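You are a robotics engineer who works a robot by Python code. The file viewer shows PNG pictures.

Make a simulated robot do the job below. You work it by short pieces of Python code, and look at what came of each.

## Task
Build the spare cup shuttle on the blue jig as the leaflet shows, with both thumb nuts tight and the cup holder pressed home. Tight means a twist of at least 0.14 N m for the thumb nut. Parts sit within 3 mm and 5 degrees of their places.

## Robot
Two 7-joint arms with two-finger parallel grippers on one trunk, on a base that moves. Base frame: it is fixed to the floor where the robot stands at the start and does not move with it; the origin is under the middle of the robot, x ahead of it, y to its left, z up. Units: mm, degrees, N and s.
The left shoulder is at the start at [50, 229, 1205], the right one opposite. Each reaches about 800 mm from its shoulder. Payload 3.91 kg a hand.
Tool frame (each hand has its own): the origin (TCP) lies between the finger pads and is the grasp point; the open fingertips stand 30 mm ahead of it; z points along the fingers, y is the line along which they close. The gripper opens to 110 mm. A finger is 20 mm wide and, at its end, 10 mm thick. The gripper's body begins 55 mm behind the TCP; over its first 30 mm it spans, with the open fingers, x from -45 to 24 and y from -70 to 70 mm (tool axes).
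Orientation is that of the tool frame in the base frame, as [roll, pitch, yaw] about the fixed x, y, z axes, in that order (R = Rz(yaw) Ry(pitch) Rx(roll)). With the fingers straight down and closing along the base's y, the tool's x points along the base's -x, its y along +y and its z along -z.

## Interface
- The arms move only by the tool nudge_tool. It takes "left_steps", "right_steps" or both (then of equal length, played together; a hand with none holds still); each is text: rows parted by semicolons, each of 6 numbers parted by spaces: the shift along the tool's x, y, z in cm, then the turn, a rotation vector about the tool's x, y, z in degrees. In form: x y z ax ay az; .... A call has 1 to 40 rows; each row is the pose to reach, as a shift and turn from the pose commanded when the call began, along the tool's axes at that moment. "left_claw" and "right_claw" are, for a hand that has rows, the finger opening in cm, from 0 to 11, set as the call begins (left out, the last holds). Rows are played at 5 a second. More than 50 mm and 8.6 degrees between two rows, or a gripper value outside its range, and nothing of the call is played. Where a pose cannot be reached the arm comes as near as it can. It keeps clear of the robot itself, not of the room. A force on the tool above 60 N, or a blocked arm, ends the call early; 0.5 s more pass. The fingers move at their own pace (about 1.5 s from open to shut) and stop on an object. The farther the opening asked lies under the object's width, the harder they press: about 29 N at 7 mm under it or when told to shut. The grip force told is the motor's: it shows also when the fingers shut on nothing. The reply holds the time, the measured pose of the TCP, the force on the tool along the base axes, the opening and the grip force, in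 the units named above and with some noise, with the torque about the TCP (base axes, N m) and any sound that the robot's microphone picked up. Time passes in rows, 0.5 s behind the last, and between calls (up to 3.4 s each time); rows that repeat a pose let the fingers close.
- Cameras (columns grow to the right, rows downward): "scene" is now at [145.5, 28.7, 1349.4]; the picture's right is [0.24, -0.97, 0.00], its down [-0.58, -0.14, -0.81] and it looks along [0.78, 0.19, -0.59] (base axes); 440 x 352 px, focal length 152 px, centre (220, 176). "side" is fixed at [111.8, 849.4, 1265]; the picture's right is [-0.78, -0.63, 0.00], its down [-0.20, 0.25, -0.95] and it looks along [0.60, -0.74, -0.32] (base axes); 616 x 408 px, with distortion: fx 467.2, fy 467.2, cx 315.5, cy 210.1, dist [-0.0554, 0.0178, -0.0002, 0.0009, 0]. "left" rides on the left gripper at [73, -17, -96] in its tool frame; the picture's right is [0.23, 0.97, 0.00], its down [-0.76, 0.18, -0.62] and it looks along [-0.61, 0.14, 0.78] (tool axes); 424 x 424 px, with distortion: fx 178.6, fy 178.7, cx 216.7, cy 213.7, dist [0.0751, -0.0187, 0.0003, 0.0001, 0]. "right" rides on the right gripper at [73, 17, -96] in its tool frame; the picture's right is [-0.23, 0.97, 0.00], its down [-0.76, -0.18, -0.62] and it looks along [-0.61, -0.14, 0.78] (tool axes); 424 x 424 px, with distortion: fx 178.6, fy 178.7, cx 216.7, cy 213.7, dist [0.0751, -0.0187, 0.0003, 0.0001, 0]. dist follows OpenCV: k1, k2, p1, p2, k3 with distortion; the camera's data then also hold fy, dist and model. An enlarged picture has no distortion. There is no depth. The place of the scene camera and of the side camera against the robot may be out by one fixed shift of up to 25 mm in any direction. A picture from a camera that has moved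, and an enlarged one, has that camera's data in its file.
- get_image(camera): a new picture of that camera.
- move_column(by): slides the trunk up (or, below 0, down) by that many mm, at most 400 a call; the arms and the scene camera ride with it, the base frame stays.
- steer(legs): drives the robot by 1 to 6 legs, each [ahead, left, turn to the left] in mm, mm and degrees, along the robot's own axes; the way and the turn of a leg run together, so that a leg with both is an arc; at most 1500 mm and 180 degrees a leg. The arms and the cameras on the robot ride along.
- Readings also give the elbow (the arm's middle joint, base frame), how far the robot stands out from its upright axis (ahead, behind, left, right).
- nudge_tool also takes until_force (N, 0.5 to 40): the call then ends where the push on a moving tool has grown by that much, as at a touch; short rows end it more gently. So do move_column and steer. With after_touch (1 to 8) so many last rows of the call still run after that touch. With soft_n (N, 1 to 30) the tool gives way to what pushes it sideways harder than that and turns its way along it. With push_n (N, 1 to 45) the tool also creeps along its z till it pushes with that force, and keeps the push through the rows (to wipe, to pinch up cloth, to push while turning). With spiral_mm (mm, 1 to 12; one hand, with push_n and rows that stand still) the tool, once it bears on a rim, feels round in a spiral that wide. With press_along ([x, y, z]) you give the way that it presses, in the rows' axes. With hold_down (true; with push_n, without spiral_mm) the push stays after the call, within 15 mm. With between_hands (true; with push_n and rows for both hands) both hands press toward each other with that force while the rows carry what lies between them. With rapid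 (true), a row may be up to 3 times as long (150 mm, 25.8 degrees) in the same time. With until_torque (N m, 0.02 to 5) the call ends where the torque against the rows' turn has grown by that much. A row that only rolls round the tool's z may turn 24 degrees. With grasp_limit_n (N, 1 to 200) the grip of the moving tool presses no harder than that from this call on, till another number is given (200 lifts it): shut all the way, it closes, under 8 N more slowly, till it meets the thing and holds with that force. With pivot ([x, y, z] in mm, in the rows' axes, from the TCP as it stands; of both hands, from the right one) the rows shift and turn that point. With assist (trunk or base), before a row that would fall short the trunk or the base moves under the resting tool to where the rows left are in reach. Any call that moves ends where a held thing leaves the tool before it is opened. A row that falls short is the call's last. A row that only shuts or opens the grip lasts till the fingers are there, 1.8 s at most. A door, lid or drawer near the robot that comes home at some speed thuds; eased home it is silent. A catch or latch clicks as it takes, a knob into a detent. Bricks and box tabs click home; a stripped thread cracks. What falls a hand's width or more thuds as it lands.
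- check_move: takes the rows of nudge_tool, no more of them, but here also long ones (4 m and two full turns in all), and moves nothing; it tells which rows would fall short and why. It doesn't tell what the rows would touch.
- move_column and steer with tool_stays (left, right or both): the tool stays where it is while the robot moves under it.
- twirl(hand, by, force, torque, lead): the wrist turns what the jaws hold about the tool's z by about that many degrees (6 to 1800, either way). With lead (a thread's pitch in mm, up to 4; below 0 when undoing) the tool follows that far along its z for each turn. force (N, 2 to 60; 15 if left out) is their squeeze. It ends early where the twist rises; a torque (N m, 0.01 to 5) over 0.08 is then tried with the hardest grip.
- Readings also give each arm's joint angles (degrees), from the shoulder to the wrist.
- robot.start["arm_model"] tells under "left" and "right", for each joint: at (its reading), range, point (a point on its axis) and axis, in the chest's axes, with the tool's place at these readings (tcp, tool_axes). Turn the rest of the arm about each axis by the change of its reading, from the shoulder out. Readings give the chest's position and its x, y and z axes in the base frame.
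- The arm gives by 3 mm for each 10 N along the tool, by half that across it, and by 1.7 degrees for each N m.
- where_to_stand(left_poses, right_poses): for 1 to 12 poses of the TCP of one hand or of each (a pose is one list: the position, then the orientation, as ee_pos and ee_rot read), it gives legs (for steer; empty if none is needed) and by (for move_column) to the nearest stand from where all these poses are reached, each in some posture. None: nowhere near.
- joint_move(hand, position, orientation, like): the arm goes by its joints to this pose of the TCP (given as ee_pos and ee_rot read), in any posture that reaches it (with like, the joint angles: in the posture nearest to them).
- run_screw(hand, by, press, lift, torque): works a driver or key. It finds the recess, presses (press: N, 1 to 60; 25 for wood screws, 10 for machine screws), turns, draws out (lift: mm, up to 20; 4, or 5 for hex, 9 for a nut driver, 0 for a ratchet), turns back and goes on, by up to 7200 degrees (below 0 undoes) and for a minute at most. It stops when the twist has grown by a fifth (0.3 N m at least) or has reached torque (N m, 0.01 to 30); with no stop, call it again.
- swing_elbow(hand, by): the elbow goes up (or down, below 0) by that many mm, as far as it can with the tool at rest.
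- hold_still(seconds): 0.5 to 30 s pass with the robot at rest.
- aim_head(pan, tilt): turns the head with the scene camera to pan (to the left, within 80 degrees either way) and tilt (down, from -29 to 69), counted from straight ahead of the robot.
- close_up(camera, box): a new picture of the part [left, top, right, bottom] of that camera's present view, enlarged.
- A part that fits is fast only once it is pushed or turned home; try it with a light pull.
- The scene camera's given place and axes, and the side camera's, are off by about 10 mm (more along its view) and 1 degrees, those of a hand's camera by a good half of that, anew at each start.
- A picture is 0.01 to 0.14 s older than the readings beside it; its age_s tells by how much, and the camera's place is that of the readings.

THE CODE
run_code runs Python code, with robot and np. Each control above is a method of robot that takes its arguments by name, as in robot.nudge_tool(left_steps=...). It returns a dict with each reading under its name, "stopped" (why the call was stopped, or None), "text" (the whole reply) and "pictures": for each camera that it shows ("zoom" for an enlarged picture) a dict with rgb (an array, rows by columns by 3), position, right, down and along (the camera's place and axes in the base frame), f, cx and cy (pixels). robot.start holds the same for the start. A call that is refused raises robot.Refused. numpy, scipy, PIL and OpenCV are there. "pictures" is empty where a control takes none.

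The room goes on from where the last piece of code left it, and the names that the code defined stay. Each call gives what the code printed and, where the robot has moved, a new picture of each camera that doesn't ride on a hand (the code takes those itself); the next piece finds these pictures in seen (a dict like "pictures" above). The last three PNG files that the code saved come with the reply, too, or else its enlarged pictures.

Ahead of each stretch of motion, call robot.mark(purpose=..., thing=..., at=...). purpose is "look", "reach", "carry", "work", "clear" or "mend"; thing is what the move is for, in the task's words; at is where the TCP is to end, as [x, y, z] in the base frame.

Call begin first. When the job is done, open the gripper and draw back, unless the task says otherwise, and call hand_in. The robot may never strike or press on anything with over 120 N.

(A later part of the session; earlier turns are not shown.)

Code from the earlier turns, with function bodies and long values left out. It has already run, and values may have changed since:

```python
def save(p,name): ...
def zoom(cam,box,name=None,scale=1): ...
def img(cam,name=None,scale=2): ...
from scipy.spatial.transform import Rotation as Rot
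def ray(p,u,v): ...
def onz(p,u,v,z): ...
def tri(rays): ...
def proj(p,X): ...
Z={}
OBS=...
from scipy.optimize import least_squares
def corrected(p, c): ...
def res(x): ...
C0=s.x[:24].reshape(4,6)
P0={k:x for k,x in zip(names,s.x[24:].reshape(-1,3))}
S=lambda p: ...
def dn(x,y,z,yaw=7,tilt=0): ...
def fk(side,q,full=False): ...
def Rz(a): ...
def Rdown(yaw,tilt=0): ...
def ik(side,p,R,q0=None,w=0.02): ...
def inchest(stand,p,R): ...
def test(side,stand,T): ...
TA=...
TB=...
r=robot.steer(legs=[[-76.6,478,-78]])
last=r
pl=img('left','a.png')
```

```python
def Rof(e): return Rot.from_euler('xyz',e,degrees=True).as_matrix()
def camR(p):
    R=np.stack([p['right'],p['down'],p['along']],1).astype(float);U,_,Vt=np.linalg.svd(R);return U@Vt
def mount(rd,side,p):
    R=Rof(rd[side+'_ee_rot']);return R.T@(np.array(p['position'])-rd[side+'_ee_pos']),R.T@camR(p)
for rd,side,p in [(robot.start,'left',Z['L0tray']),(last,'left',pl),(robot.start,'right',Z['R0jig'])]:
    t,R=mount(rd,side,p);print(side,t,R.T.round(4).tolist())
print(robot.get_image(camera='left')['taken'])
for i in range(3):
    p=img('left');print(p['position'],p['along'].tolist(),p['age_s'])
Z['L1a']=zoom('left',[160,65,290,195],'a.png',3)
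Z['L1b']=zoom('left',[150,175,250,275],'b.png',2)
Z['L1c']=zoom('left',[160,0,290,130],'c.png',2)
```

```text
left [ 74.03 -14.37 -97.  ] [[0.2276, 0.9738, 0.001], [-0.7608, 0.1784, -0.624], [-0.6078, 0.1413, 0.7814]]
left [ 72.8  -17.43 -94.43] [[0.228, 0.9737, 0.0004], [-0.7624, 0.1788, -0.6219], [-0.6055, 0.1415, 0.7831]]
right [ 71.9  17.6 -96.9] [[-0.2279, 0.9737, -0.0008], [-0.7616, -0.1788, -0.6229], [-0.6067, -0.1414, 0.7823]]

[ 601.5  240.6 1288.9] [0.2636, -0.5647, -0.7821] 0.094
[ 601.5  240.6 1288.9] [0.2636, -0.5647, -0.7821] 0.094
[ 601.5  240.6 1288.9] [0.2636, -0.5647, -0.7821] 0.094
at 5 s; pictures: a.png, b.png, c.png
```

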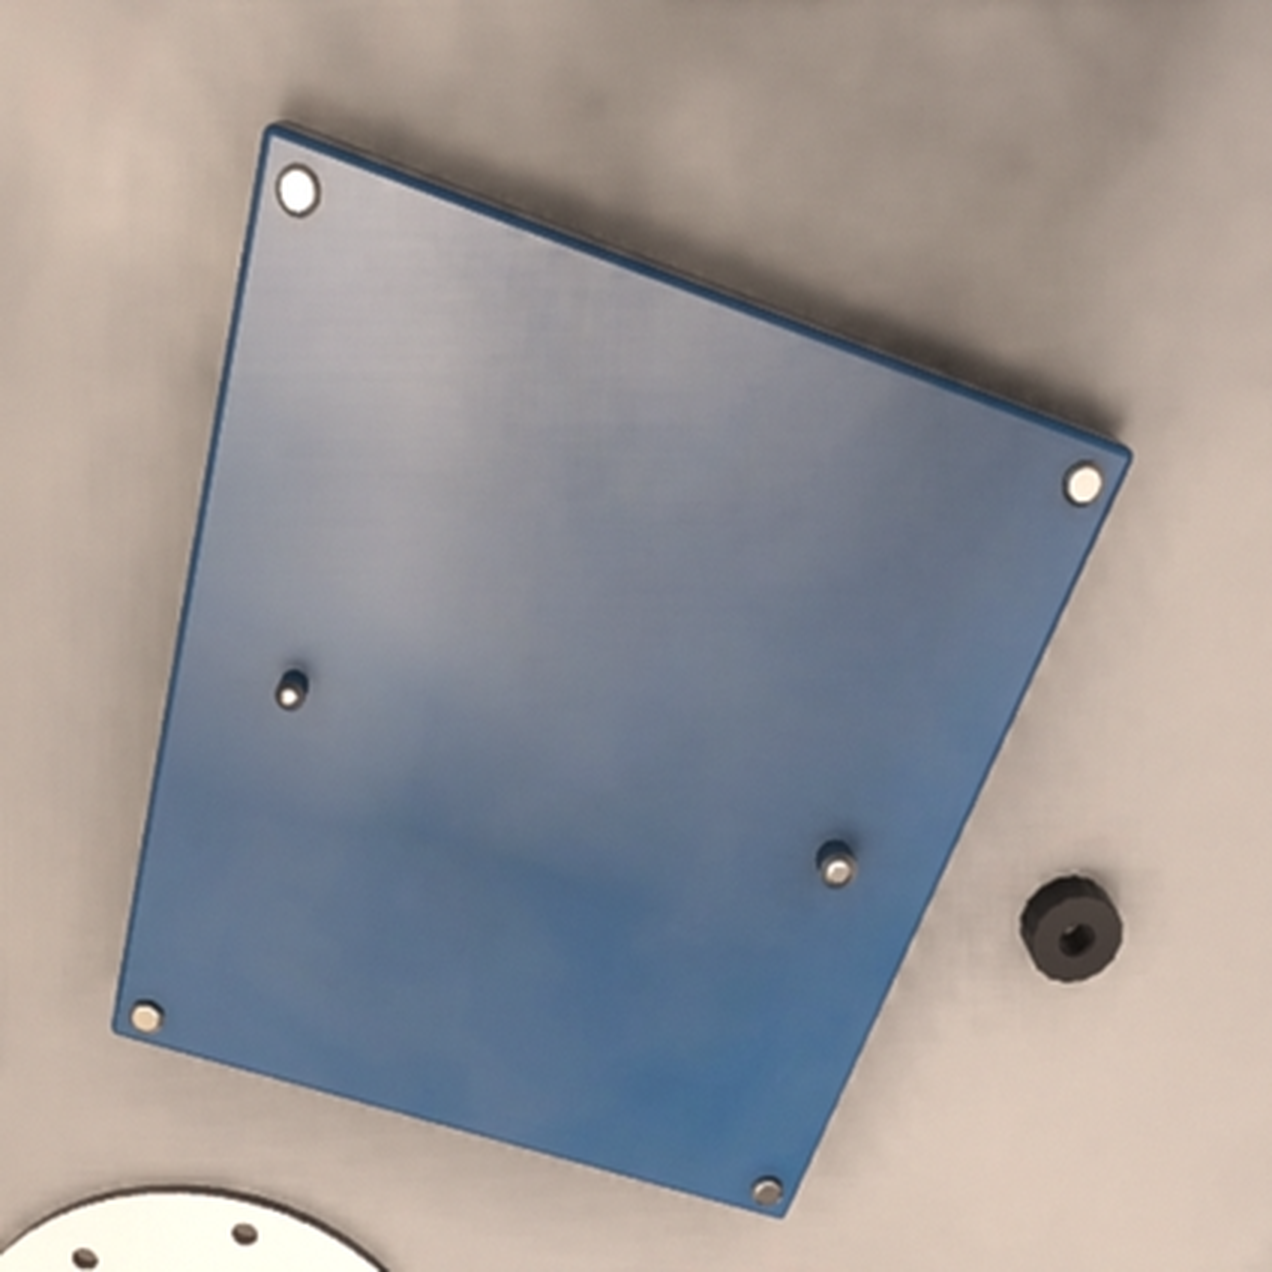

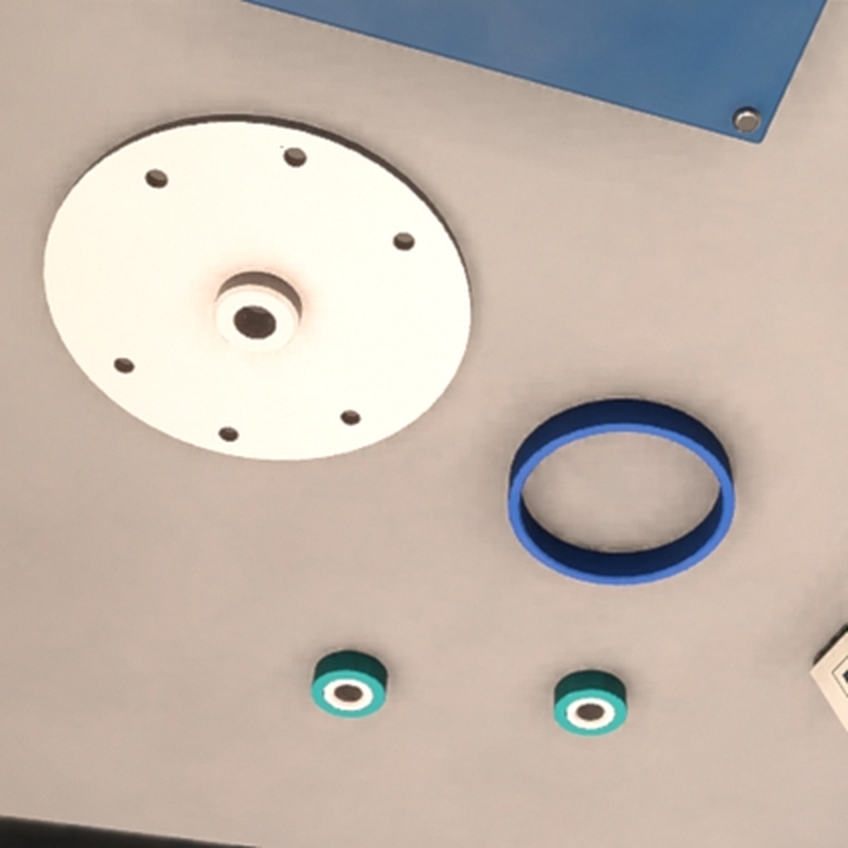

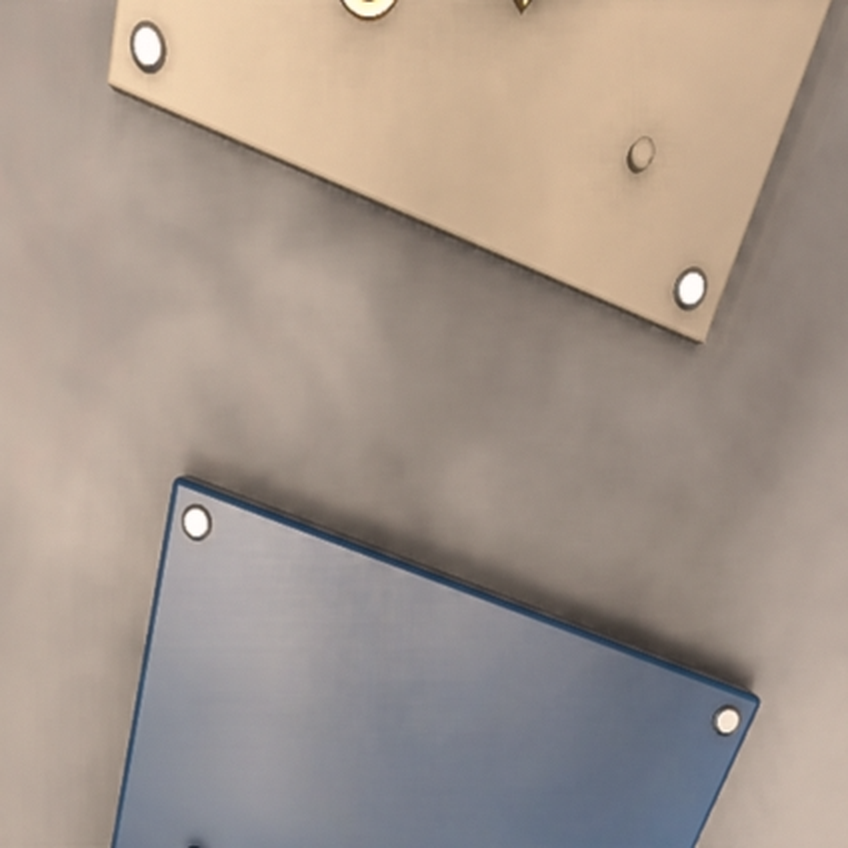

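```python
def ortho(R): U,_,Vt=np.linalg.svd(R);return U@Vt
MN={'left':(np.array([73,-17,-96.]),ortho(np.array([[0.2279,0.9737,0],[-0.7616,0.1783,-0.623],[-0.6066,0.142,0.7822]]).T)),
    'right':(np.array([73,17,-96.]),ortho(np.array([[-0.2279,0.9737,0],[-0.7616,-0.1783,-0.623],[-0.6066,-0.142,0.7822]]).T))}
def toolof(p,side):
    t,Rm=MN[side];R=camR(p)@Rm.T;return np.array(p['position'])-R@t,R
def setpose(p,pos,R):
    q=dict(p);q['position']=pos;q['right'],q['down'],q['along']=R.T;return q
def intool(p,side,c=np.zeros(6)):
    return corrected(setpose(p,*MN[side]),c)
for n,pts in [('L1f1',[(10,-55,30),(-10,-55,30)]),('L1f2',[(10,55,30),(-10,55,30)])]:
    print(n,proj(intool(Z[n],'left'),np.array(pts,float))*2)
for n,u,v in [('L1f1',515,200),('L1f1',527,485),('L1f2',325,148),('L1f2',194,376)]:
    print(onz(intool(Z[n],'left'),u/2,v/2,30))
print(toolof(Z['L0tray'],'left')[0],toolof(pl,'left')[0],toolof(Z['R0jig'],'right')[0])
Z['R1f1']=zoom('right',[120,185,191,256],'a.png',2)
Z['R1f2']=zoom('right',[270,155,341,226],'b.png',2)
Z['C1']=zoom('scene',[60,170,210,290],'c.png',3)
```

```text
L1f1 [[596.9  145.72]
 [599.68 427.26]]
L1f2 [[252.88  84.63]
 [129.05 310.3 ]]
[  5.25 -59.96  30.  ]
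[-15.7  -59.82  30.  ]
[ 6.4  62.27 30.  ]
[-14.71  62.45  30.  ]
[ 295.22  355.84 1195.1 ] [ 633.14  172.63 1192.92] [ 287.71   36.58 1221.69]
at 5 s; pictures: a.png, b.png, c.png
```

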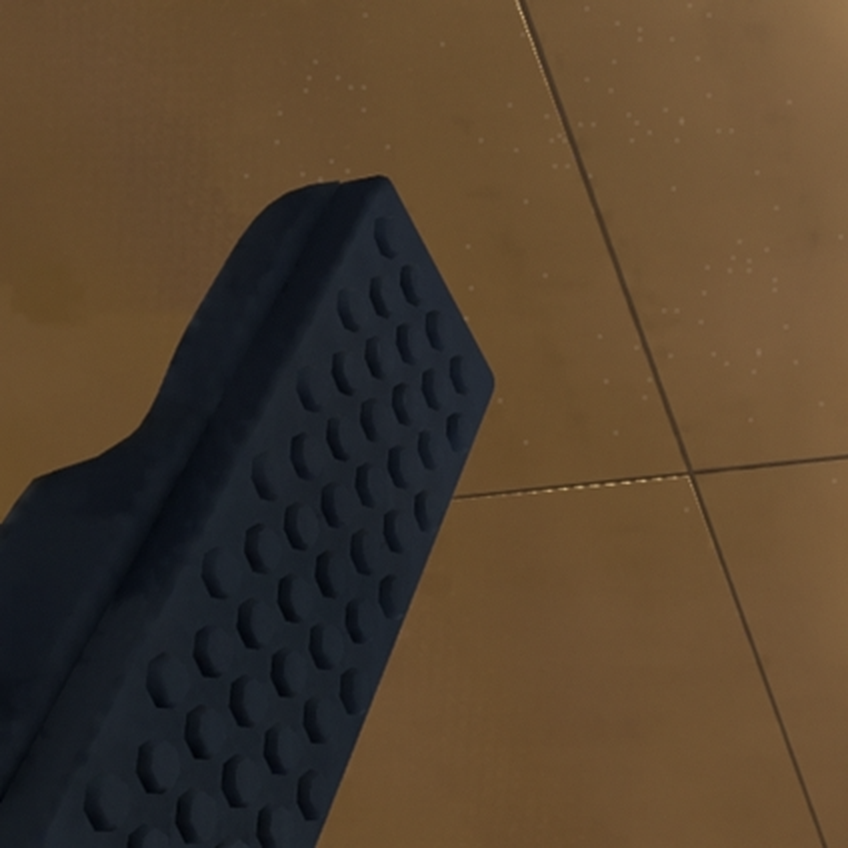

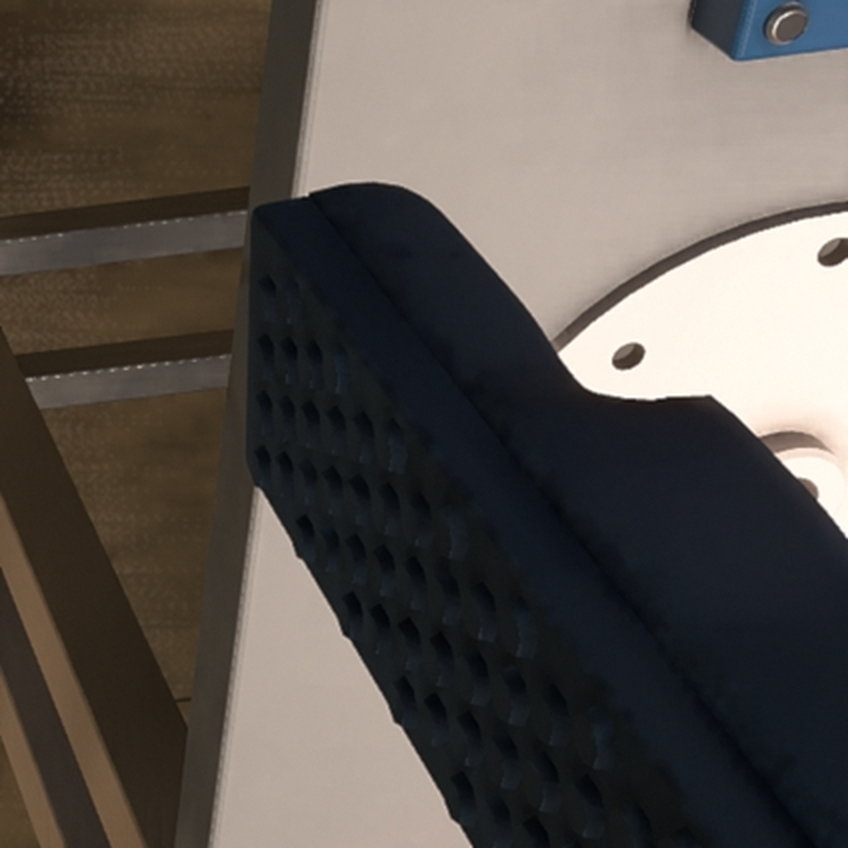

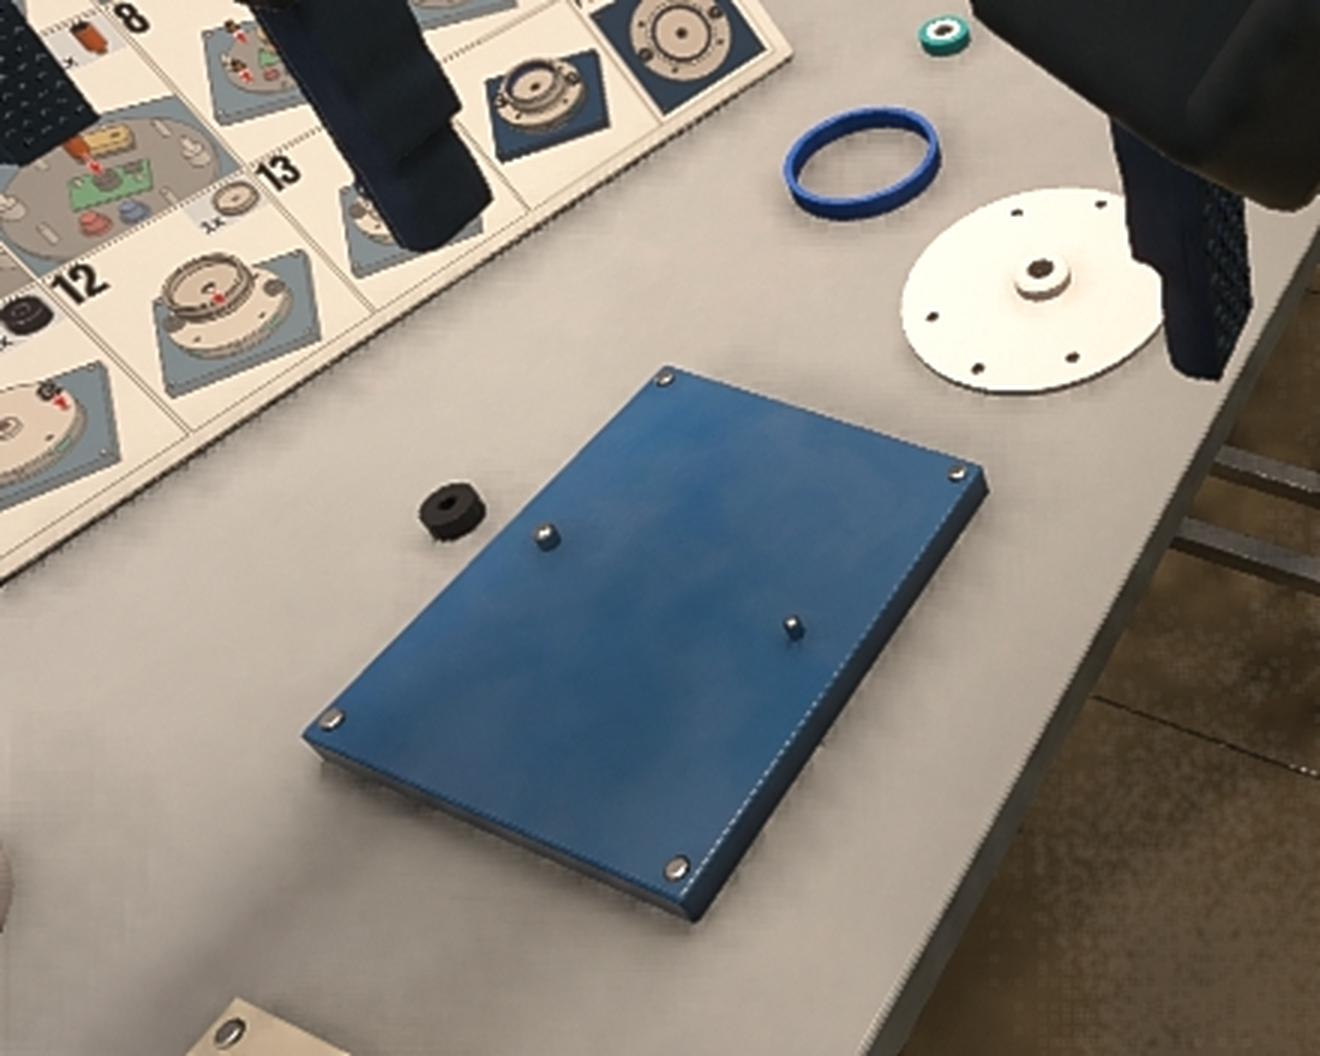

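```python
for n,u,v in [('R1f1',387,175),('R1f1',496,382),('R1f2',252,208),('R1f2',247,468)]:
    print(onz(intool(Z[n],'right'),u/2,v/2,30))
# observation store: name -> list of (picture key,u,v) in native pixels
OB={k:[(n,u/2,v/2) for n,u,v in o] for k,o in OBS.items()}
def add(n,s,**kw):
    for k,(u,v) in kw.items():
        OB[k]=[o for o in OB.get(k,[]) if o[0]!=n]+[(n,u/s,v/s)]
add('L1a',3,J_nl=(297,190),J_fl=(1083,484),J_nr=(145.5,1018),J_fr=(767,1191),Pn=(289,696),Pf=(838,871),nut2=(1075,939))
add('L1b',2,topc=(255,322),tp1=(156,178.5),tp2=(295,156.5),tp3=(403.5,241),tp4=(350.5,417),tp5=(228.5,434),tp6=(124,365),w3=(590.5,712),w4=(348,693))
add('L1c',2,T_nr=(147,46),T_fr=(691,288))
add('R0jig',2,tp1=(230.5,321.5),tp2=(294,365),tp3=(280.5,423.5),tp4=(146,456),tp5=(82,418.5),tp6=(86.5,359.5),nut2=(626,516))
add('S0right',2,topc=(774,395),tp1=(870,520),tp2=(662,516),tp3=(540,454),tp4=(684,353),tp5=(874,357),tp6=(1001,412.5),w3=(436,120),w4=(800,158))
add('S0jig',2,nut2=(171,297))
add('C1',3,J_nl=(677,867),J_fl=(331,719),J_nr=(957,472),J_fr=(664,378),Pn=(792,622),Pf=(545,530),T_fr=(231,1031),topc=(1041,268),tp1=(1072,357),tp2=(978,368),tp3=(932,316),tp4=(1017,212),tp5=(1100,204),w3=(944,30),nut2=(449,501))
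CAMS={'L':0,'R':1,'S':2,'C':3}
FING=[('L1f1',515,200,(1,-1)),('L1f1',527,485,(-1,-1)),('L1f2',325,148,(1,1)),('L1f2',194,376,(-1,1)),('R1f1',387,175,(1,-1)),('R1f1',496,382,(-1,-1)),('R1f2',252,208,(1,1)),('R1f2',247,468,(-1,1))]
def shotof(n):
    import re;return re.match(r'[LRSC]\d+',n).group(0)
def BA(usef=True,verbose=True):
    names=[k for k in OB if len({shotof(o[0]) for o in OB[k]})>1]
    shots=sorted({shotof(o[0]) for k in names for o in OB[k] if o[0][0]!='S'})
    X0=np.array([tri([ray(corrected(Z[n],C0[CAMS[n[0]]]),u,v) for n,u,v in OB[k]])[0] for k in names])
    ns=len(shots);idx={k:i for i,k in enumerate(names)}
    used={o[0] for k in names for o in OB[k]}
    def un(x): return x[:24].reshape(4,6),x[24:27],x[27:29],x[29:29+6*ns].reshape(-1,6),x[29+6*ns:].reshape(-1,3)
    def cam(n,C,sh,D):
        c=C[CAMS[n[0]]]+(D[shots.index(shotof(n))] if n[0]!='S' else 0)
        p=corrected(Z[n],c)
        if n[0] in 'SC': p['position']=p['position']+sh
        return p
    def res(x):
        C,sh,fg,D,X=un(x);r=[];cs={n:cam(n,C,sh,D) for n in used}
        for i,k in enumerate(names):
            for n,u,v in OB[k]: r+=list((proj(cs[n],X[i])[0]-[u,v])/(0.7 if k[0] in 'JTPn' else 0.4))
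        r+=list((C[:2]/[3,3,6,.4,.4,.4]).ravel())+list((C[2:]/[6,6,12,.7,.7,.7]).ravel())+list(sh/12)
        r+=list((D/[1,1,1,.1,.1,.1]).ravel())
        for g in (['T_nr','T_nl','T_fr','T_fl'],['J_nr','J_nl','J_fr','J_fl'],['tp%d'%i for i in range(1,7)],['Pn','Pf'],['w3','w4']):
            zz=np.array([X[idx[k],2] for k in g]);r+=list((zz-zz.mean())/.1)
        r+=[(fg[0]-10)/1,(fg[1]-30)/(0.3 if usef else 30)]
        for n,u,v,(a,b_) in FING:
            side='left' if n[0]=='L' else 'right'
            r+=list((proj(intool(Z[n],side,C[CAMS[n[0]]]),np.array([a*fg[0],b_*55,fg[1]]))[0]-[u/2,v/2])/1.5)
        return np.array(r)
    s=least_squares(res,np.r_[np.zeros(27),10,30,np.zeros(6*ns),X0.ravel()])
    C,sh,fg,D,X=un(s.x)
    if verbose:
        print('cost',s.cost,len(s.fun)-len(s.x));print(C,sh,fg);print(dict(zip(shots,D.round(2).tolist())))
    return C,sh,fg,dict(zip(shots,D)),dict(zip(names,X))
for uf in (True,False):
    C,sh,fg,D,PX=BA(uf)
    print({k:PX[k].round(1).tolist() for k in ['J_nr','J_nl','J_fr','Pn','Pf','T_nr','tp1','w3']})
```

```text
[  2.31 -54.71  30.  ]
[-17.11 -55.02  30.  ]
[ 1.34 56.96 30.  ]
[-18.51  56.97  30.  ]
cost 29.481349087256923 135
[[  0.96  -4.85  11.73   0.21  -0.48   0.39]
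 [ -2.58  -4.18  -2.01   0.74   0.    -0.52]
 [ -0.82   6.24   9.82  -0.06  -0.29   0.28]
 [  4.86  -9.36 -25.25  -1.07   0.53  -0.52]] [ 1.08  4.63 18.34] [ 9.51 29.94]
{'C0': [0.04, -0.23, -0.05, 0.0, 0.01, -0.02], 'C1': [0.1, -0.03, -0.13, -0.03, -0.0, 0.01], 'L0': [-0.99, -0.34, 0.24, 0.03, -0.08, -0.01], 'L1': [0.6, -0.38, -1.11, -0.01, 0.04, 0.03], 'R0': [-0.24, -0.37, 0.16, 0.05, -0.0, 0.03]}
{'J_nr': [590.7, 38.7, 899.7], 'J_nl': [570.7, 200.6, 899.7], 'J_fr': [742.8, 57.6, 899.7], 'Pn': [597.3, 121.9, 907.5], 'Pf': [715.7, 136.4, 907.5], 'T_nr': [531.2, 277.0, 888.8], 'tp1': [594.7, -43.4, 883.2], 'w3': [822.2, -216.5, 888.8]}
cost 27.460434018049884 135
[[  0.95  -1.38   7.32   0.19  -0.47   0.39]
 [ -2.56  -0.75  -6.41   0.71  -0.    -0.52]
 [ -0.81   5.54   9.5   -0.06  -0.3    0.28]
 [  4.83  -9.9  -25.81  -1.06   0.53  -0.52]] [ 1.18  4.58 23.17] [ 9.51 24.3 ]
{'C0': [0.03, -0.24, -0.04, 0.0, 0.01, -0.02], 'C1': [0.1, -0.04, -0.14, -0.02, -0.0, 0.01], 'L0': [-1.02, -0.37, 0.25, 0.04, -0.08, -0.01], 'L1': [0.63, -0.36, -1.12, -0.0, 0.04, 0.03], 'R0': [-0.22, -0.42, 0.17, 0.06, -0.0, 0.03]}
{'J_nr': [590.8, 38.6, 905.4], 'J_nl': [570.8, 200.6, 905.4], 'J_fr': [742.9, 57.6, 905.4], 'Pn': [597.4, 121.9, 913.2], 'Pf': [715.8, 136.4, 913.2], 'T_nr': [531.2, 277.0, 894.5], 'tp1': [594.8, -43.5, 888.9], 'w3': [822.3, -216.6, 894.4]}
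at 5 s; pictures: none, as the robot has not moved
```

```python
C,sh,fg,D,PX=BA(True,False)
def SC(p,k='S'):
    q=corrected(p,C[CAMS[k]]);q['position']=q['position']+sh;return q
def HC(p,side): return corrected(p,C[0 if side=='left' else 1])
ZT=879.
b=SC(Z['S0base']); l=SC(Z['S0left'])
EST={}
for k,(p,u,v,h) in pts.items() if isinstance(pts,dict) else []: pass
raw={'hole_n':(b,859,566,4),'hole_f':(b,418,403,4),'studL':(b,298,610,4),'studR':(b,921,360,4),'sp_l':(b,495,508,4),'sp_r':(b,737,444,4),
'blue':(b,756,103,12),'red':(b,911,192,12),'wheel1':(b,150,333,10),'wheel2':(l,688,648,10),'nut1':(l,490,520,12),'cup':(l,1026,168,26),'back1':(b,0,348,0),'back2':(b,975,0,0),'leafback':(b,1079,30,0),'leafA':(SC(Z['S0leaf']),441,770,1)}
for k,(p,u,v,h) in raw.items(): EST[k]=onz(p,u/2,v/2,ZT+h);print(k,EST[k])
from scipy.spatial.transform import Slerp
CMD={}
def measured(side,rd=None):
    rd=rd or last
    p1,R1=np.array(rd[side+'_ee_pos']),Rof(rd[side+'_ee_rot'])
    p2,R2=toolof(img(side),side)
    return (p1+p2)/2,ortho(R1+R2)
for s_ in ('left','right'): CMD[s_]=measured(s_)
def plan(p0,R0,wps,step=36,astep=6.5,blend=40,minrows=2):
    P=[np.array(p0,float)]+[np.array(w[0],float) for w in wps];Rs=[R0]+[w[1] for w in wps]
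    # dense polyline with rounded corners; t = waypoint index for the orientation
    pts_=[P[0]];ts=[0.]
    for i in range(1,len(P)):
        if i<len(P)-1:
            la=np.linalg.norm(P[i]-P[i-1]);lb=np.linalg.norm(P[i+1]-P[i]);bl=wps[i-1][2] if len(wps[i-1])>2 else blend
            fa=min(.5 if i>1 else .9,bl/max(la,1e-6));fb=min(.5 if i<len(P)-2 else .9,bl/max(lb,1e-6))
            a=P[i]+(P[i-1]-P[i])*fa;c=P[i]+(P[i+1]-P[i])*fb
            for s in np.linspace(0,1,15):
                pts_.append((1-s)**2*a+2*s*(1-s)*P[i]+s*s*c);ts.append((1-s)**2*(i-fa)+2*s*(1-s)*i+s*s*(i+fb))
        else: pts_.append(P[i]);ts.append(float(i))
    pts_=np.array(pts_);ts=np.array(ts);sl=Slerp(np.arange(len(P)),Rot.from_matrix(np.array(Rs)));Q=sl(ts)
    ds=np.maximum(np.linalg.norm(np.diff(pts_,axis=0),axis=1)/step,np.degrees((Q[1:]*Q[:-1].inv()).magnitude())/astep)+1e-9
    Ls=np.r_[0,np.cumsum(ds)];L=Ls[-1]
    n=max(minrows,int(np.ceil(L))+ (2 if L>2 else 1))
    w=np.minimum(1,np.minimum((np.arange(n)+.8)/2,(n-np.arange(n)-.3)/2.2));sv=np.cumsum(w)/w.sum()*L
    out=[]
    for s in sv:
        out.append((np.array([np.interp(s,Ls,pts_[:,j]) for j in range(3)]),sl([min(np.interp(s,Ls,ts),len(P)-1)]).as_matrix()[0]))
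    return out
def rows(p0,R0,poses):
    return ';'.join(' '.join('%.4f'%v for v in np.r_[R0.T@(p-p0)/10,np.degrees(Rot.from_matrix(R0.T@R).as_rotvec())]) for p,R in poses)
def brief(r,side):
    keys=[side+'_ee_pos',side+'_ee_rot',side+'_ft_force',side+'_wrist_torque',side+'_width',side+'_gripper_force',side+'_joint angles','chest position']
    skip=('left_','right_','time','trunk travel','robot x','stands out','chest','head pan')
    print('t',r['time'],'stopped',r['stopped'],'|',' '.join(f"{k.replace(side+'_','')}={r[k]}" for k in keys if k in r))
    for ln in r['text'].split('\n'):
        if not ln.startswith(skip): print('   ',ln)
def go(side,wps,claw=None,dry=False,hold=0,step=36,astep=6.5,minrows=2,check=True,**kw):
    global last
    p0,R0=CMD[side];poses=plan(p0,R0,wps,step,astep,minrows=minrows);poses+=[poses[-1]]*hold
    txt=rows(p0,R0,poses)
    if check or dry:
        c=robot.check_move(**{side+'_steps':txt})
        if dry: print(len(poses),'rows',c['text']);return c
        if 'short' in c['text'] and 'no row' not in c['text'].lower(): print('NOT RUN:',c['text']);raise RuntimeError('check')
    a={side+'_steps':txt}
    if claw is not None: a[side+'_claw']=claw/10
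    r=robot.nudge_tool(**a,**kw);last=r;brief(r,side)
    if r['stopped'] or any(k in kw for k in ('until_force','push_n','soft_n','until_torque')): CMD[side]=measured(side)
    else: CMD[side]=poses[-1]
    return r
hv=(EST['studL']+EST['sp_r'])/2+[0,2,0];hv[2]=ZT+30+55
print(hv)
c=go('left',[(hv+[-15,-10,70],Rdown(0),70),(hv,Rdown(6))],dry=True);print(c.keys())
```

```text
hole_n [900.56 422.15 883.  ]
hole_f [1020.47  433.63  883.  ]
studL [956.65 487.32 883.  ]
studR [968.23 368.42 883.  ]
sp_l [968.62 447.62 883.  ]
sp_r [960.66 408.37 883.  ]
blue [1089.36  327.38  891.  ]
red [1023.18  334.97  891.  ]
wheel1 [1073.57  454.04  889.  ]
wheel2 [645.69 589.32 889.  ]
nut1 [750.67 593.86 891.  ]
cup [808.75 338.82 905.  ]
back1 [1112.87  464.    879.  ]
back2 [1139.71  248.64  879.  ]
leafback [1106.02  245.73  879.  ]
leafA [917.24 253.94 880.  ]
[958.65 449.85 964.  ]
17 rows every row is in reach
dict_keys(['stopped', 'text', 'every row is in reach', 'pictures'])
at 5 s; pictures: scene, side
```

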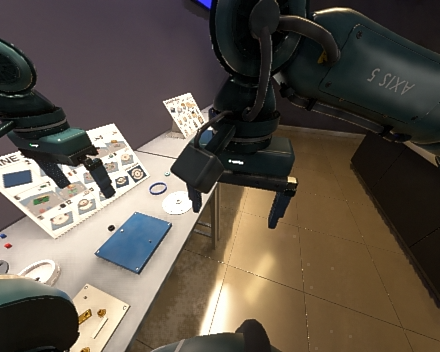

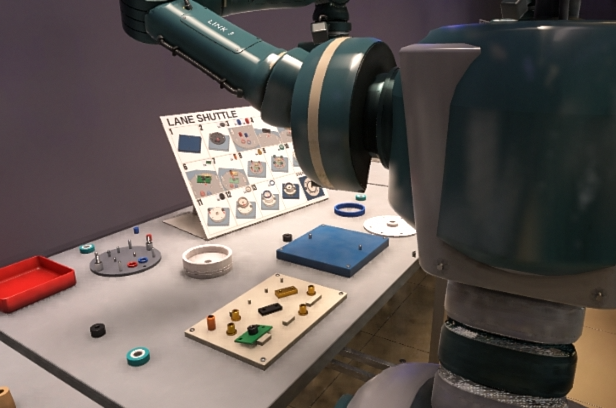

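```python
def go(side,wps,claw=None,dry=False,hold=0,step=36,astep=6.5,minrows=2,check=True,**kw):
    global last
    p0,R0=CMD[side];poses=plan(p0,R0,wps,step,astep,minrows=minrows);poses+=[poses[-1]]*hold
    txt=rows(p0,R0,poses)
    if check or dry:
        c=robot.check_move(**{side+'_steps':txt})
        if dry: print(len(poses),'rows',c['text']);return c
        if 'every row is in reach' not in c['text']: print('NOT RUN:',c['text']);raise RuntimeError('check')
    a={side+'_steps':txt}
    if claw is not None: a[side+'_claw']=claw/10
    r=robot.nudge_tool(**a,**kw);last=r;brief(r,side)
    if r['stopped'] or any(k in kw for k in ('until_force','push_n','soft_n','until_torque')): CMD[side]=measured(side)
    else: CMD[side]=poses[-1]
    return r
robot.mark(purpose='reach',thing='base plate',at=[959,450,914])
r=go('left',[(hv+[-15,-10,70],Rdown(0),70),(hv,Rdown(6))],claw=102)
pl=img('left','a.png');print(toolof(pl,'left')[0],CMD['left'][0], list(r['pictures']))
```

```text
t 8.6 stopped None | ee_pos=[958.6, 451.3, 964.8] ee_rot=[-179.7, -0.1, -174.0] ft_force=[0.4, -0.5, -0.4] wrist_torque=[0.01, 0.03, 0.02] width=101.8 gripper_force=0.1 joint angles=[60.1, 120.4, -94.4, 75.8, 114.1, -65.2, 33.6] chest position=[226.1, 389.3, 1204.9]
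    left joints allow a turn about the tool's z of: [210.0, -160.0]
[958.79 450.78 963.69] [958.65 449.85 964.  ] []
at 9 s; pictures: scene, side, a.png
```

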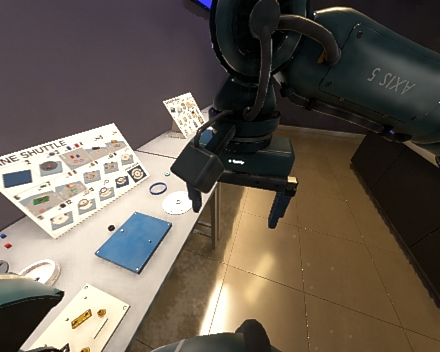

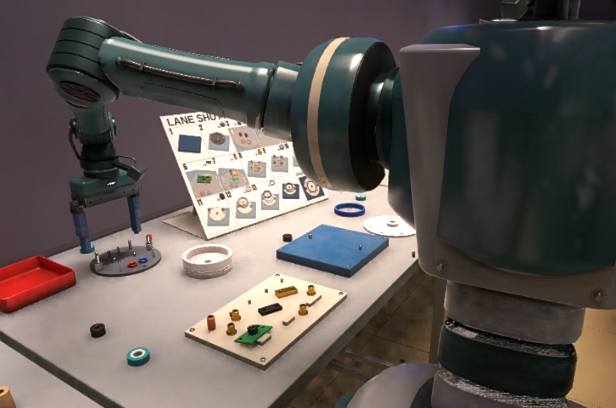

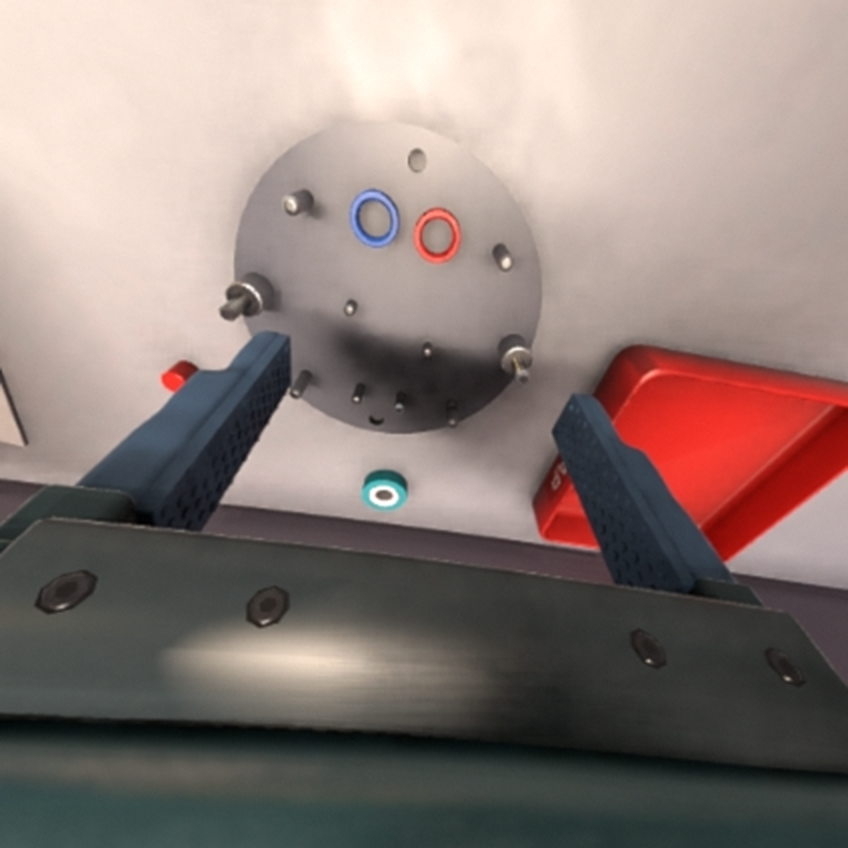

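```python
Z['L2a']=zoom('left',[105,55,275,225],'a.png',3)
Z['S2a']=zoom('side',[62,205,172,278],'b.png',2)
Z['L2b']=zoom('left',[70,160,220,310],'c.png',2)
```

```text
at 9 s; pictures: a.png, b.png, c.png
```

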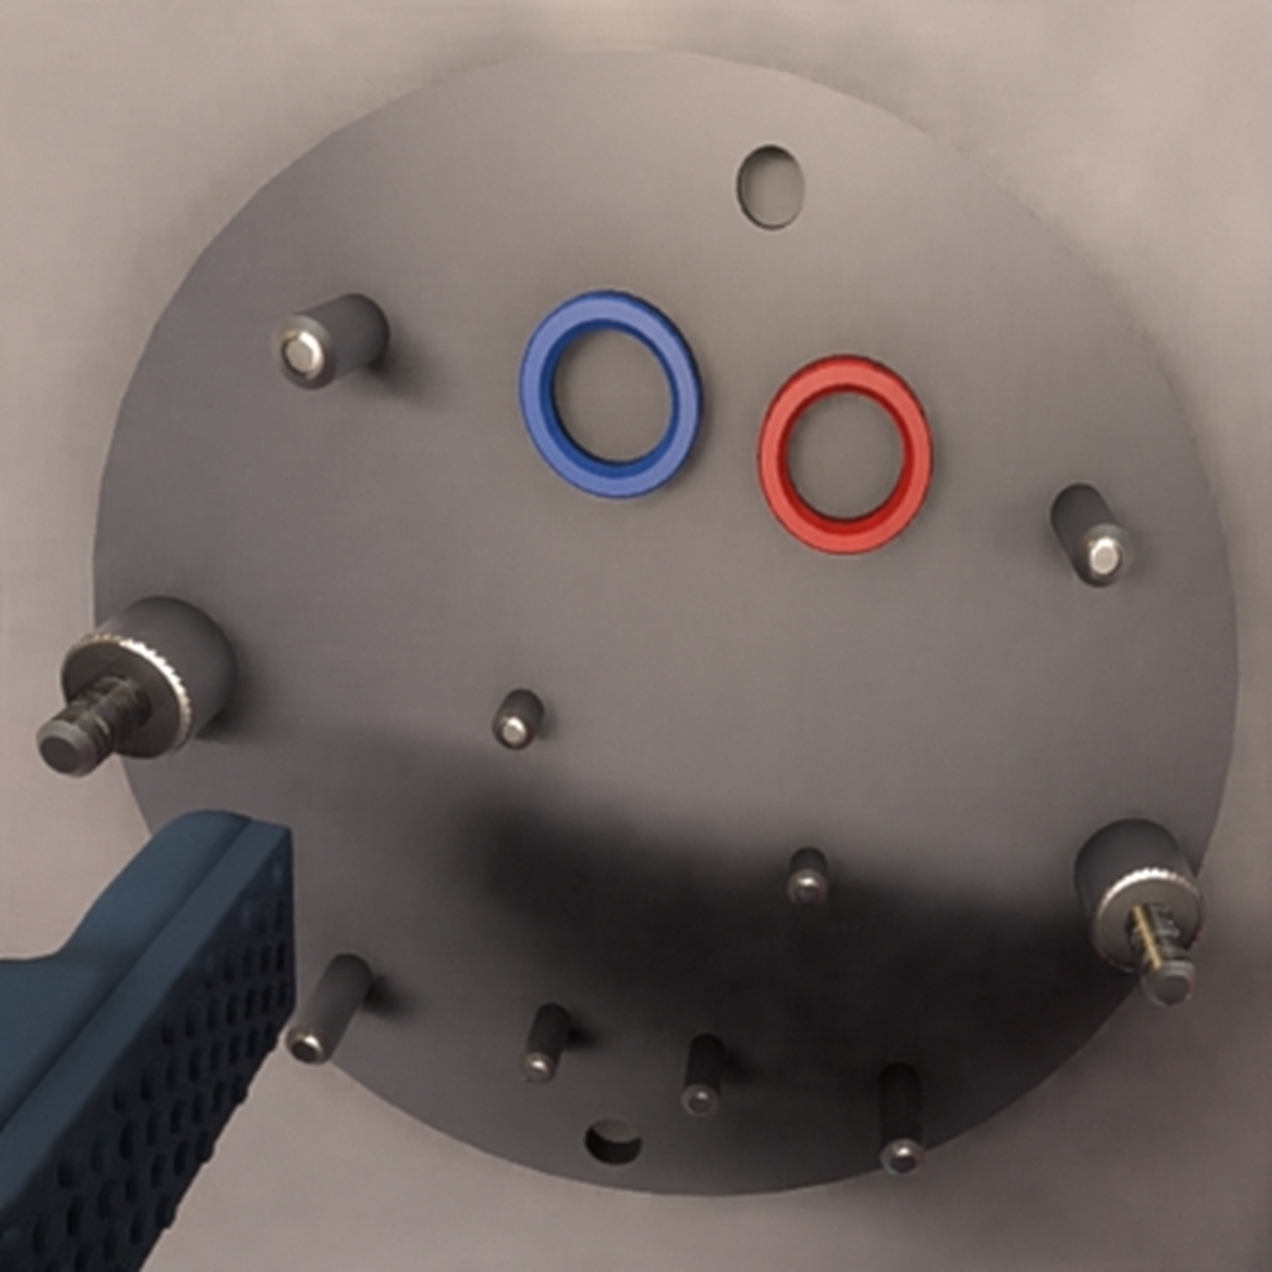

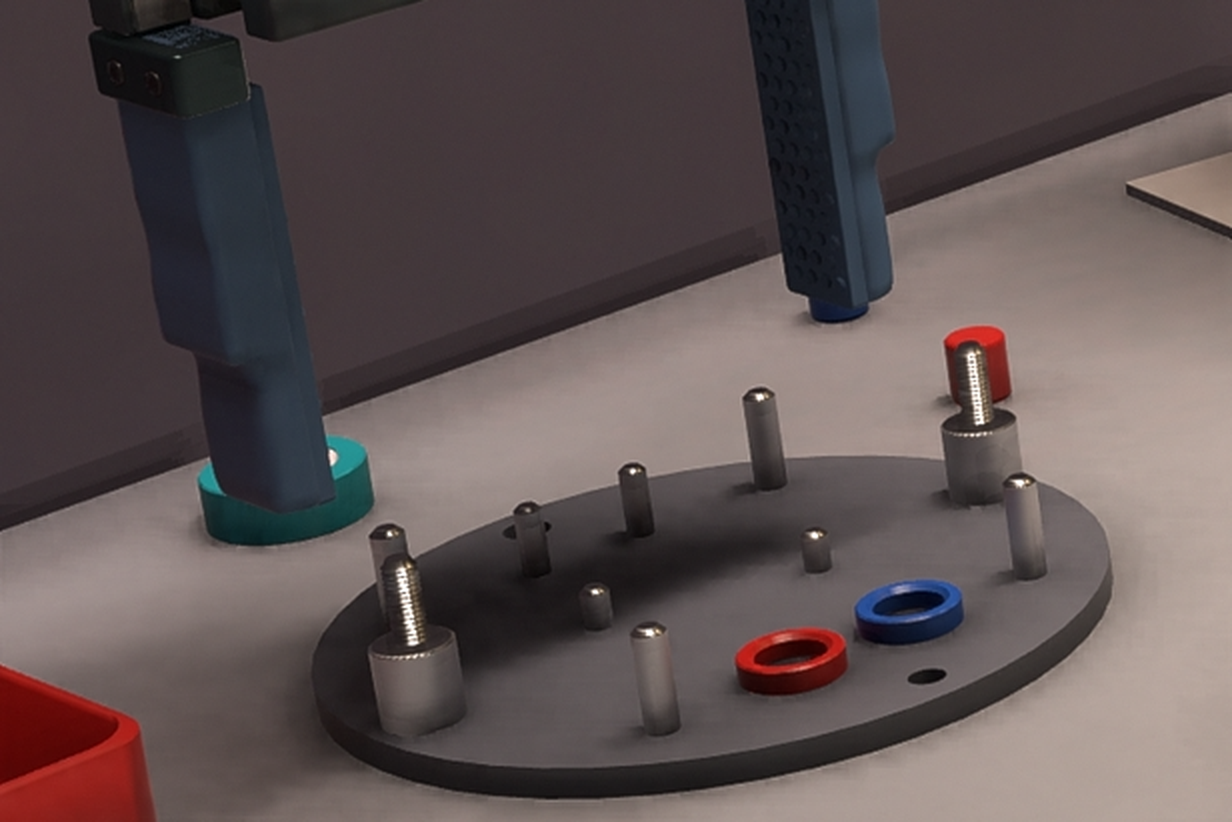

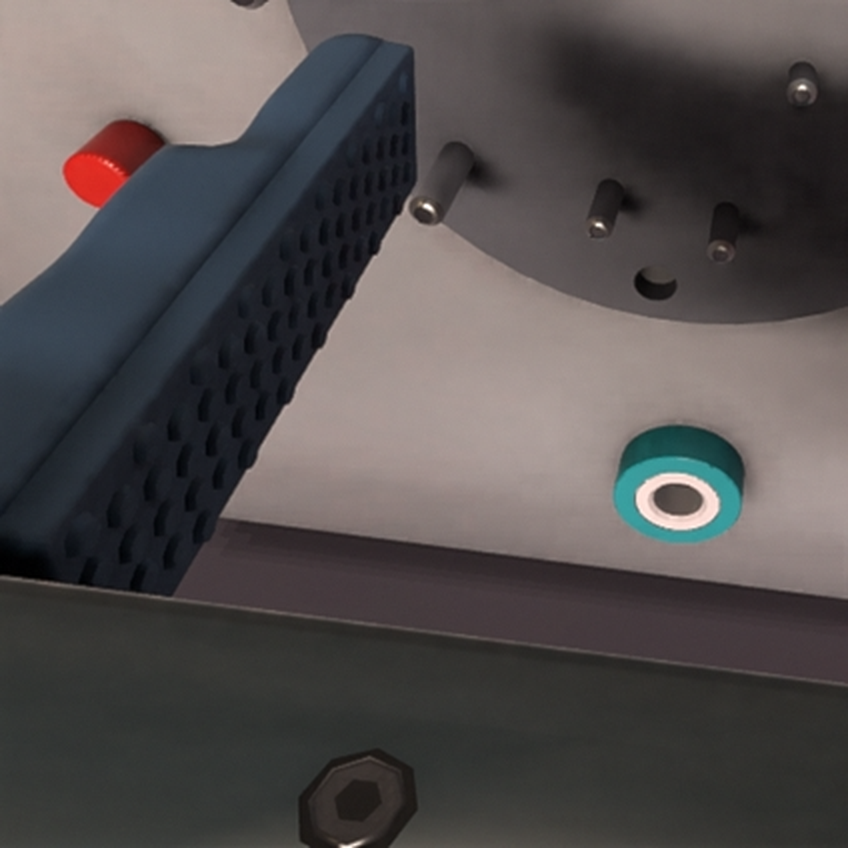

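```python
add('L2a',3,hole_n=(771,187),hole_f=(613,1141),ringB=(611,393),ringR=(845.5,453),wp_nr=(301,353),wp_nl=(1104,556),wp_fr=(307,1046),wp_fl=(902,1157),sp_r=(513,731),sp_l=(807,891),mp_r=(539,1067),mp_l=(701,1101),studR=(62,751),studL=(1173,988))
add('S2a',2,hole_n=(926.5,675.5),hole_f=(527,529),ringB=(909,599),ringR=(791,648),wp_nr=(1019,476),wp_nl=(648,625),wp_fr=(758,390),wp_fl=(386,527),sp_r=(815,530),sp_l=(595,586),mp_r=(631,465),mp_l=(526,505),studR=(970,345),studL=(398,556))
add('L2b',2,red=(98,178),w1=(679,499));add('S0base',2,red=(911,191),w1=(150,333))
TIP=[('S2a',853/2,307/2,'L2a',(1,-1),101.9),('S2a',788/2,291/2,'L2a',(-1,-1),101.9)]
GROUPS=[['T_nr','T_nl','T_fr','T_fl'],['J_nr','J_nl','J_fr','J_fl'],['tp%d'%i for i in range(1,7)],['Pn','Pf'],['w3','w4','w1'],['hole_n','hole_f'],['ringB','ringR'],['wp_nr','wp_nl','wp_fr','wp_fl'],['sp_r','sp_l'],['mp_r','mp_l'],['studR','studL']]
from scipy.sparse import lil_matrix
def BA(verbose=True,sd=(0.8,0.1)):
    names=[k for k in OB if len({shotof(o[0]) if o[0][0]!='S' else 'S' for o in OB[k]})>1]
    shots=sorted({shotof(o[0]) for k in names for o in OB[k] if o[0][0]!='S'})
    X0=np.array([PX[k] if k in PX else tri([ray(SC(Z[n],n[0]) if n[0] in 'SC' else corrected(Z[n],C[CAMS[n[0]]]),u,v) for n,u,v in OB[k]])[0] for k in names])
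    ns=len(shots);idx={k:i for i,k in enumerate(names)}
    by={}
    for k in names:
        for n,u,v in OB[k]: by.setdefault(n,[]).append((idx[k],u,v))
    by={n:(np.array([a[0] for a in o]),np.array([a[1:] for a in o])) for n,o in by.items()}
    def un(x): return x[:24].reshape(4,6),x[24:27],x[27:29],x[29:29+6*ns].reshape(-1,6),x[29+6*ns:].reshape(-1,3)
    def cam(n,C,sh,D):
        p=corrected(Z[n],D[shots.index(shotof(n))]) if n[0]!='S' else Z[n]
        p=corrected(p,C[CAMS[n[0]]])
        if n[0] in 'SC': p['position']=p['position']+sh
        return p
    def res(x):
        C,sh,fg,D,X=un(x);r=[]
        for n,(ii,uv) in by.items(): r+=list(((proj(cam(n,C,sh,D),X[ii])-uv)/0.6).ravel())
        r+=list((C[:2]/[3,3,6,.4,.4,.4]).ravel())+list((C[2:]/[6,6,12,.7,.7,.7]).ravel())+list(sh/12)
        r+=list((D/([sd[0]]*3+[sd[1]]*3)).ravel())
        for g in GROUPS:
            zz=np.array([X[idx[k],2] for k in g if k in idx])
            if len(zz)>1: r+=list((zz-zz.mean())/.1)
        r+=[(fg[0]-10)/1,(fg[1]-30)/0.3]
        for n,u,v,(a,b_) in FING:
            side='left' if n[0]=='L' else 'right'
            r+=list((proj(intool(Z[n],side,C[CAMS[n[0]]]),np.array([a*fg[0],b_*55,fg[1]]))[0]-[u/2,v/2])/1.5)
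        for n,u,v,hn,(a,b_),w in TIP:
            side='left' if hn[0]=='L' else 'right'
            tp,tR=toolof(corrected(Z[hn],D[shots.index(shotof(hn))]),side)
            r+=list((proj(cam(n,C,sh,D),tp+tR@[a*fg[0],b_*w/2,fg[1]])[0]-[u,v])/1.5)
        return np.array(r)
    D0=np.array([D.get(k,np.zeros(6)) for k in shots])
    s=least_squares(res,np.r_[C.ravel(),sh,fg,D0.ravel(),X0.ravel()],loss='soft_l1',f_scale=2,max_nfev=15)
    C_,sh_,fg_,D_,X=un(s.x)
    if verbose:
        print('cost',s.cost,len(s.fun)-len(s.x));print(C_,sh_,fg_);print(dict(zip(shots,D_.round(2).tolist())))
    return C_,sh_,fg_,dict(zip(shots,D_)),dict(zip(names,X))
C,sh,fg,D,PX=BA()
def frame(a,b_):
    d=b_-a;return (a+b_)/2,np.degrees(np.arctan2(d[1],d[0]))
o,yw=frame(PX['hole_n'],PX['hole_f']);print('plate',o,yw)
for k in ['hole_n','hole_f','ringB','ringR','wp_nr','wp_nl','wp_fr','wp_fl','sp_r','sp_l','mp_r','mp_l','studR','studL']: print(k,Rz(-yw)@(PX[k]-o))
oj,yj=frame(PX['Pn'],PX['Pf']);print('jig',oj,yj)
for k in ['Pn','Pf','J_nr','J_nl','J_fr','J_fl']: print(k,Rz(-yj)@(PX[k]-oj))
print({k:PX[k].round(1).tolist() for k in ['red','w1','w3','w4','tp1','topc','nut2','T_nr']})
```

```text
cost 39.50945295924922 170
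[[  0.81  -4.98  11.59   0.14  -0.42   0.39]
 [ -2.51  -4.21  -2.     0.73  -0.02  -0.53]
 [ -1.79   5.78   8.32  -0.02  -0.26   0.25]
 [  5.07 -10.46 -26.93  -1.05   0.52  -0.52]] [ 1.7   4.59 16.82] [ 9.51 29.95]
{'C0': [0.01, -0.11, -0.01, 0.0, 0.0, -0.01], 'C1': [0.07, -0.03, -0.07, -0.02, 0.01, 0.0], 'L0': [-0.77, -0.31, 0.28, 0.06, -0.1, -0.0], 'L1': [0.97, -0.35, -1.2, 0.01, 0.05, 0.08], 'L2': [-0.22, -0.42, -0.25, -0.02, 0.05, -0.02], 'R0': [-0.13, -0.16, 0.06, 0.03, -0.0, 0.03]}
plate [958.52 429.82 883.9 ] 5.588905592864481
hole_n [-59.71   0.     0.  ]
hole_f [59.71  0.   -0.  ]
ringB [-39.51 -12.36   5.18]
ringR [-39.52  12.38   5.17]
wp_nr [-38.92 -38.87  19.81]
wp_nl [-39.03  38.7   19.81]
wp_fr [ 38.41 -38.74  19.83]
wp_fl [38.5  38.77 19.8 ]
sp_r [ -3.17 -18.94   7.79]
sp_l [ 8.91 18.74  7.8 ]
mp_r [ 39.09 -10.62  14.01]
mp_l [39.48 11.2  13.97]
studR [ -0.44 -59.1   31.03]
studL [-0.13 59.19 31.06]
jig [657.38 129.19 907.12] 6.941003894832201
Pn [-59.76   0.     0.  ]
Pf [59.76 -0.   -0.  ]
J_nr [-76.37 -81.99  -7.81]
J_nl [-76.64  81.5   -7.8 ]
J_fr [ 77.15 -81.68  -7.8 ]
J_fl [76.81 81.76 -7.82]
{'red': [1020.9, 337.0, 892.1], 'w1': [1074.0, 454.8, 888.7], 'w3': [823.2, -217.1, 888.7], 'w4': [729.8, -246.6, 888.7], 'tp1': [595.5, -43.6, 883.0], 'topc': [639.0, -77.3, 892.0], 'nut2': [779.1, 140.8, 891.1], 'T_nr': [531.9, 277.3, 888.3]}
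at 9 s; pictures: none, as the robot has not moved
```

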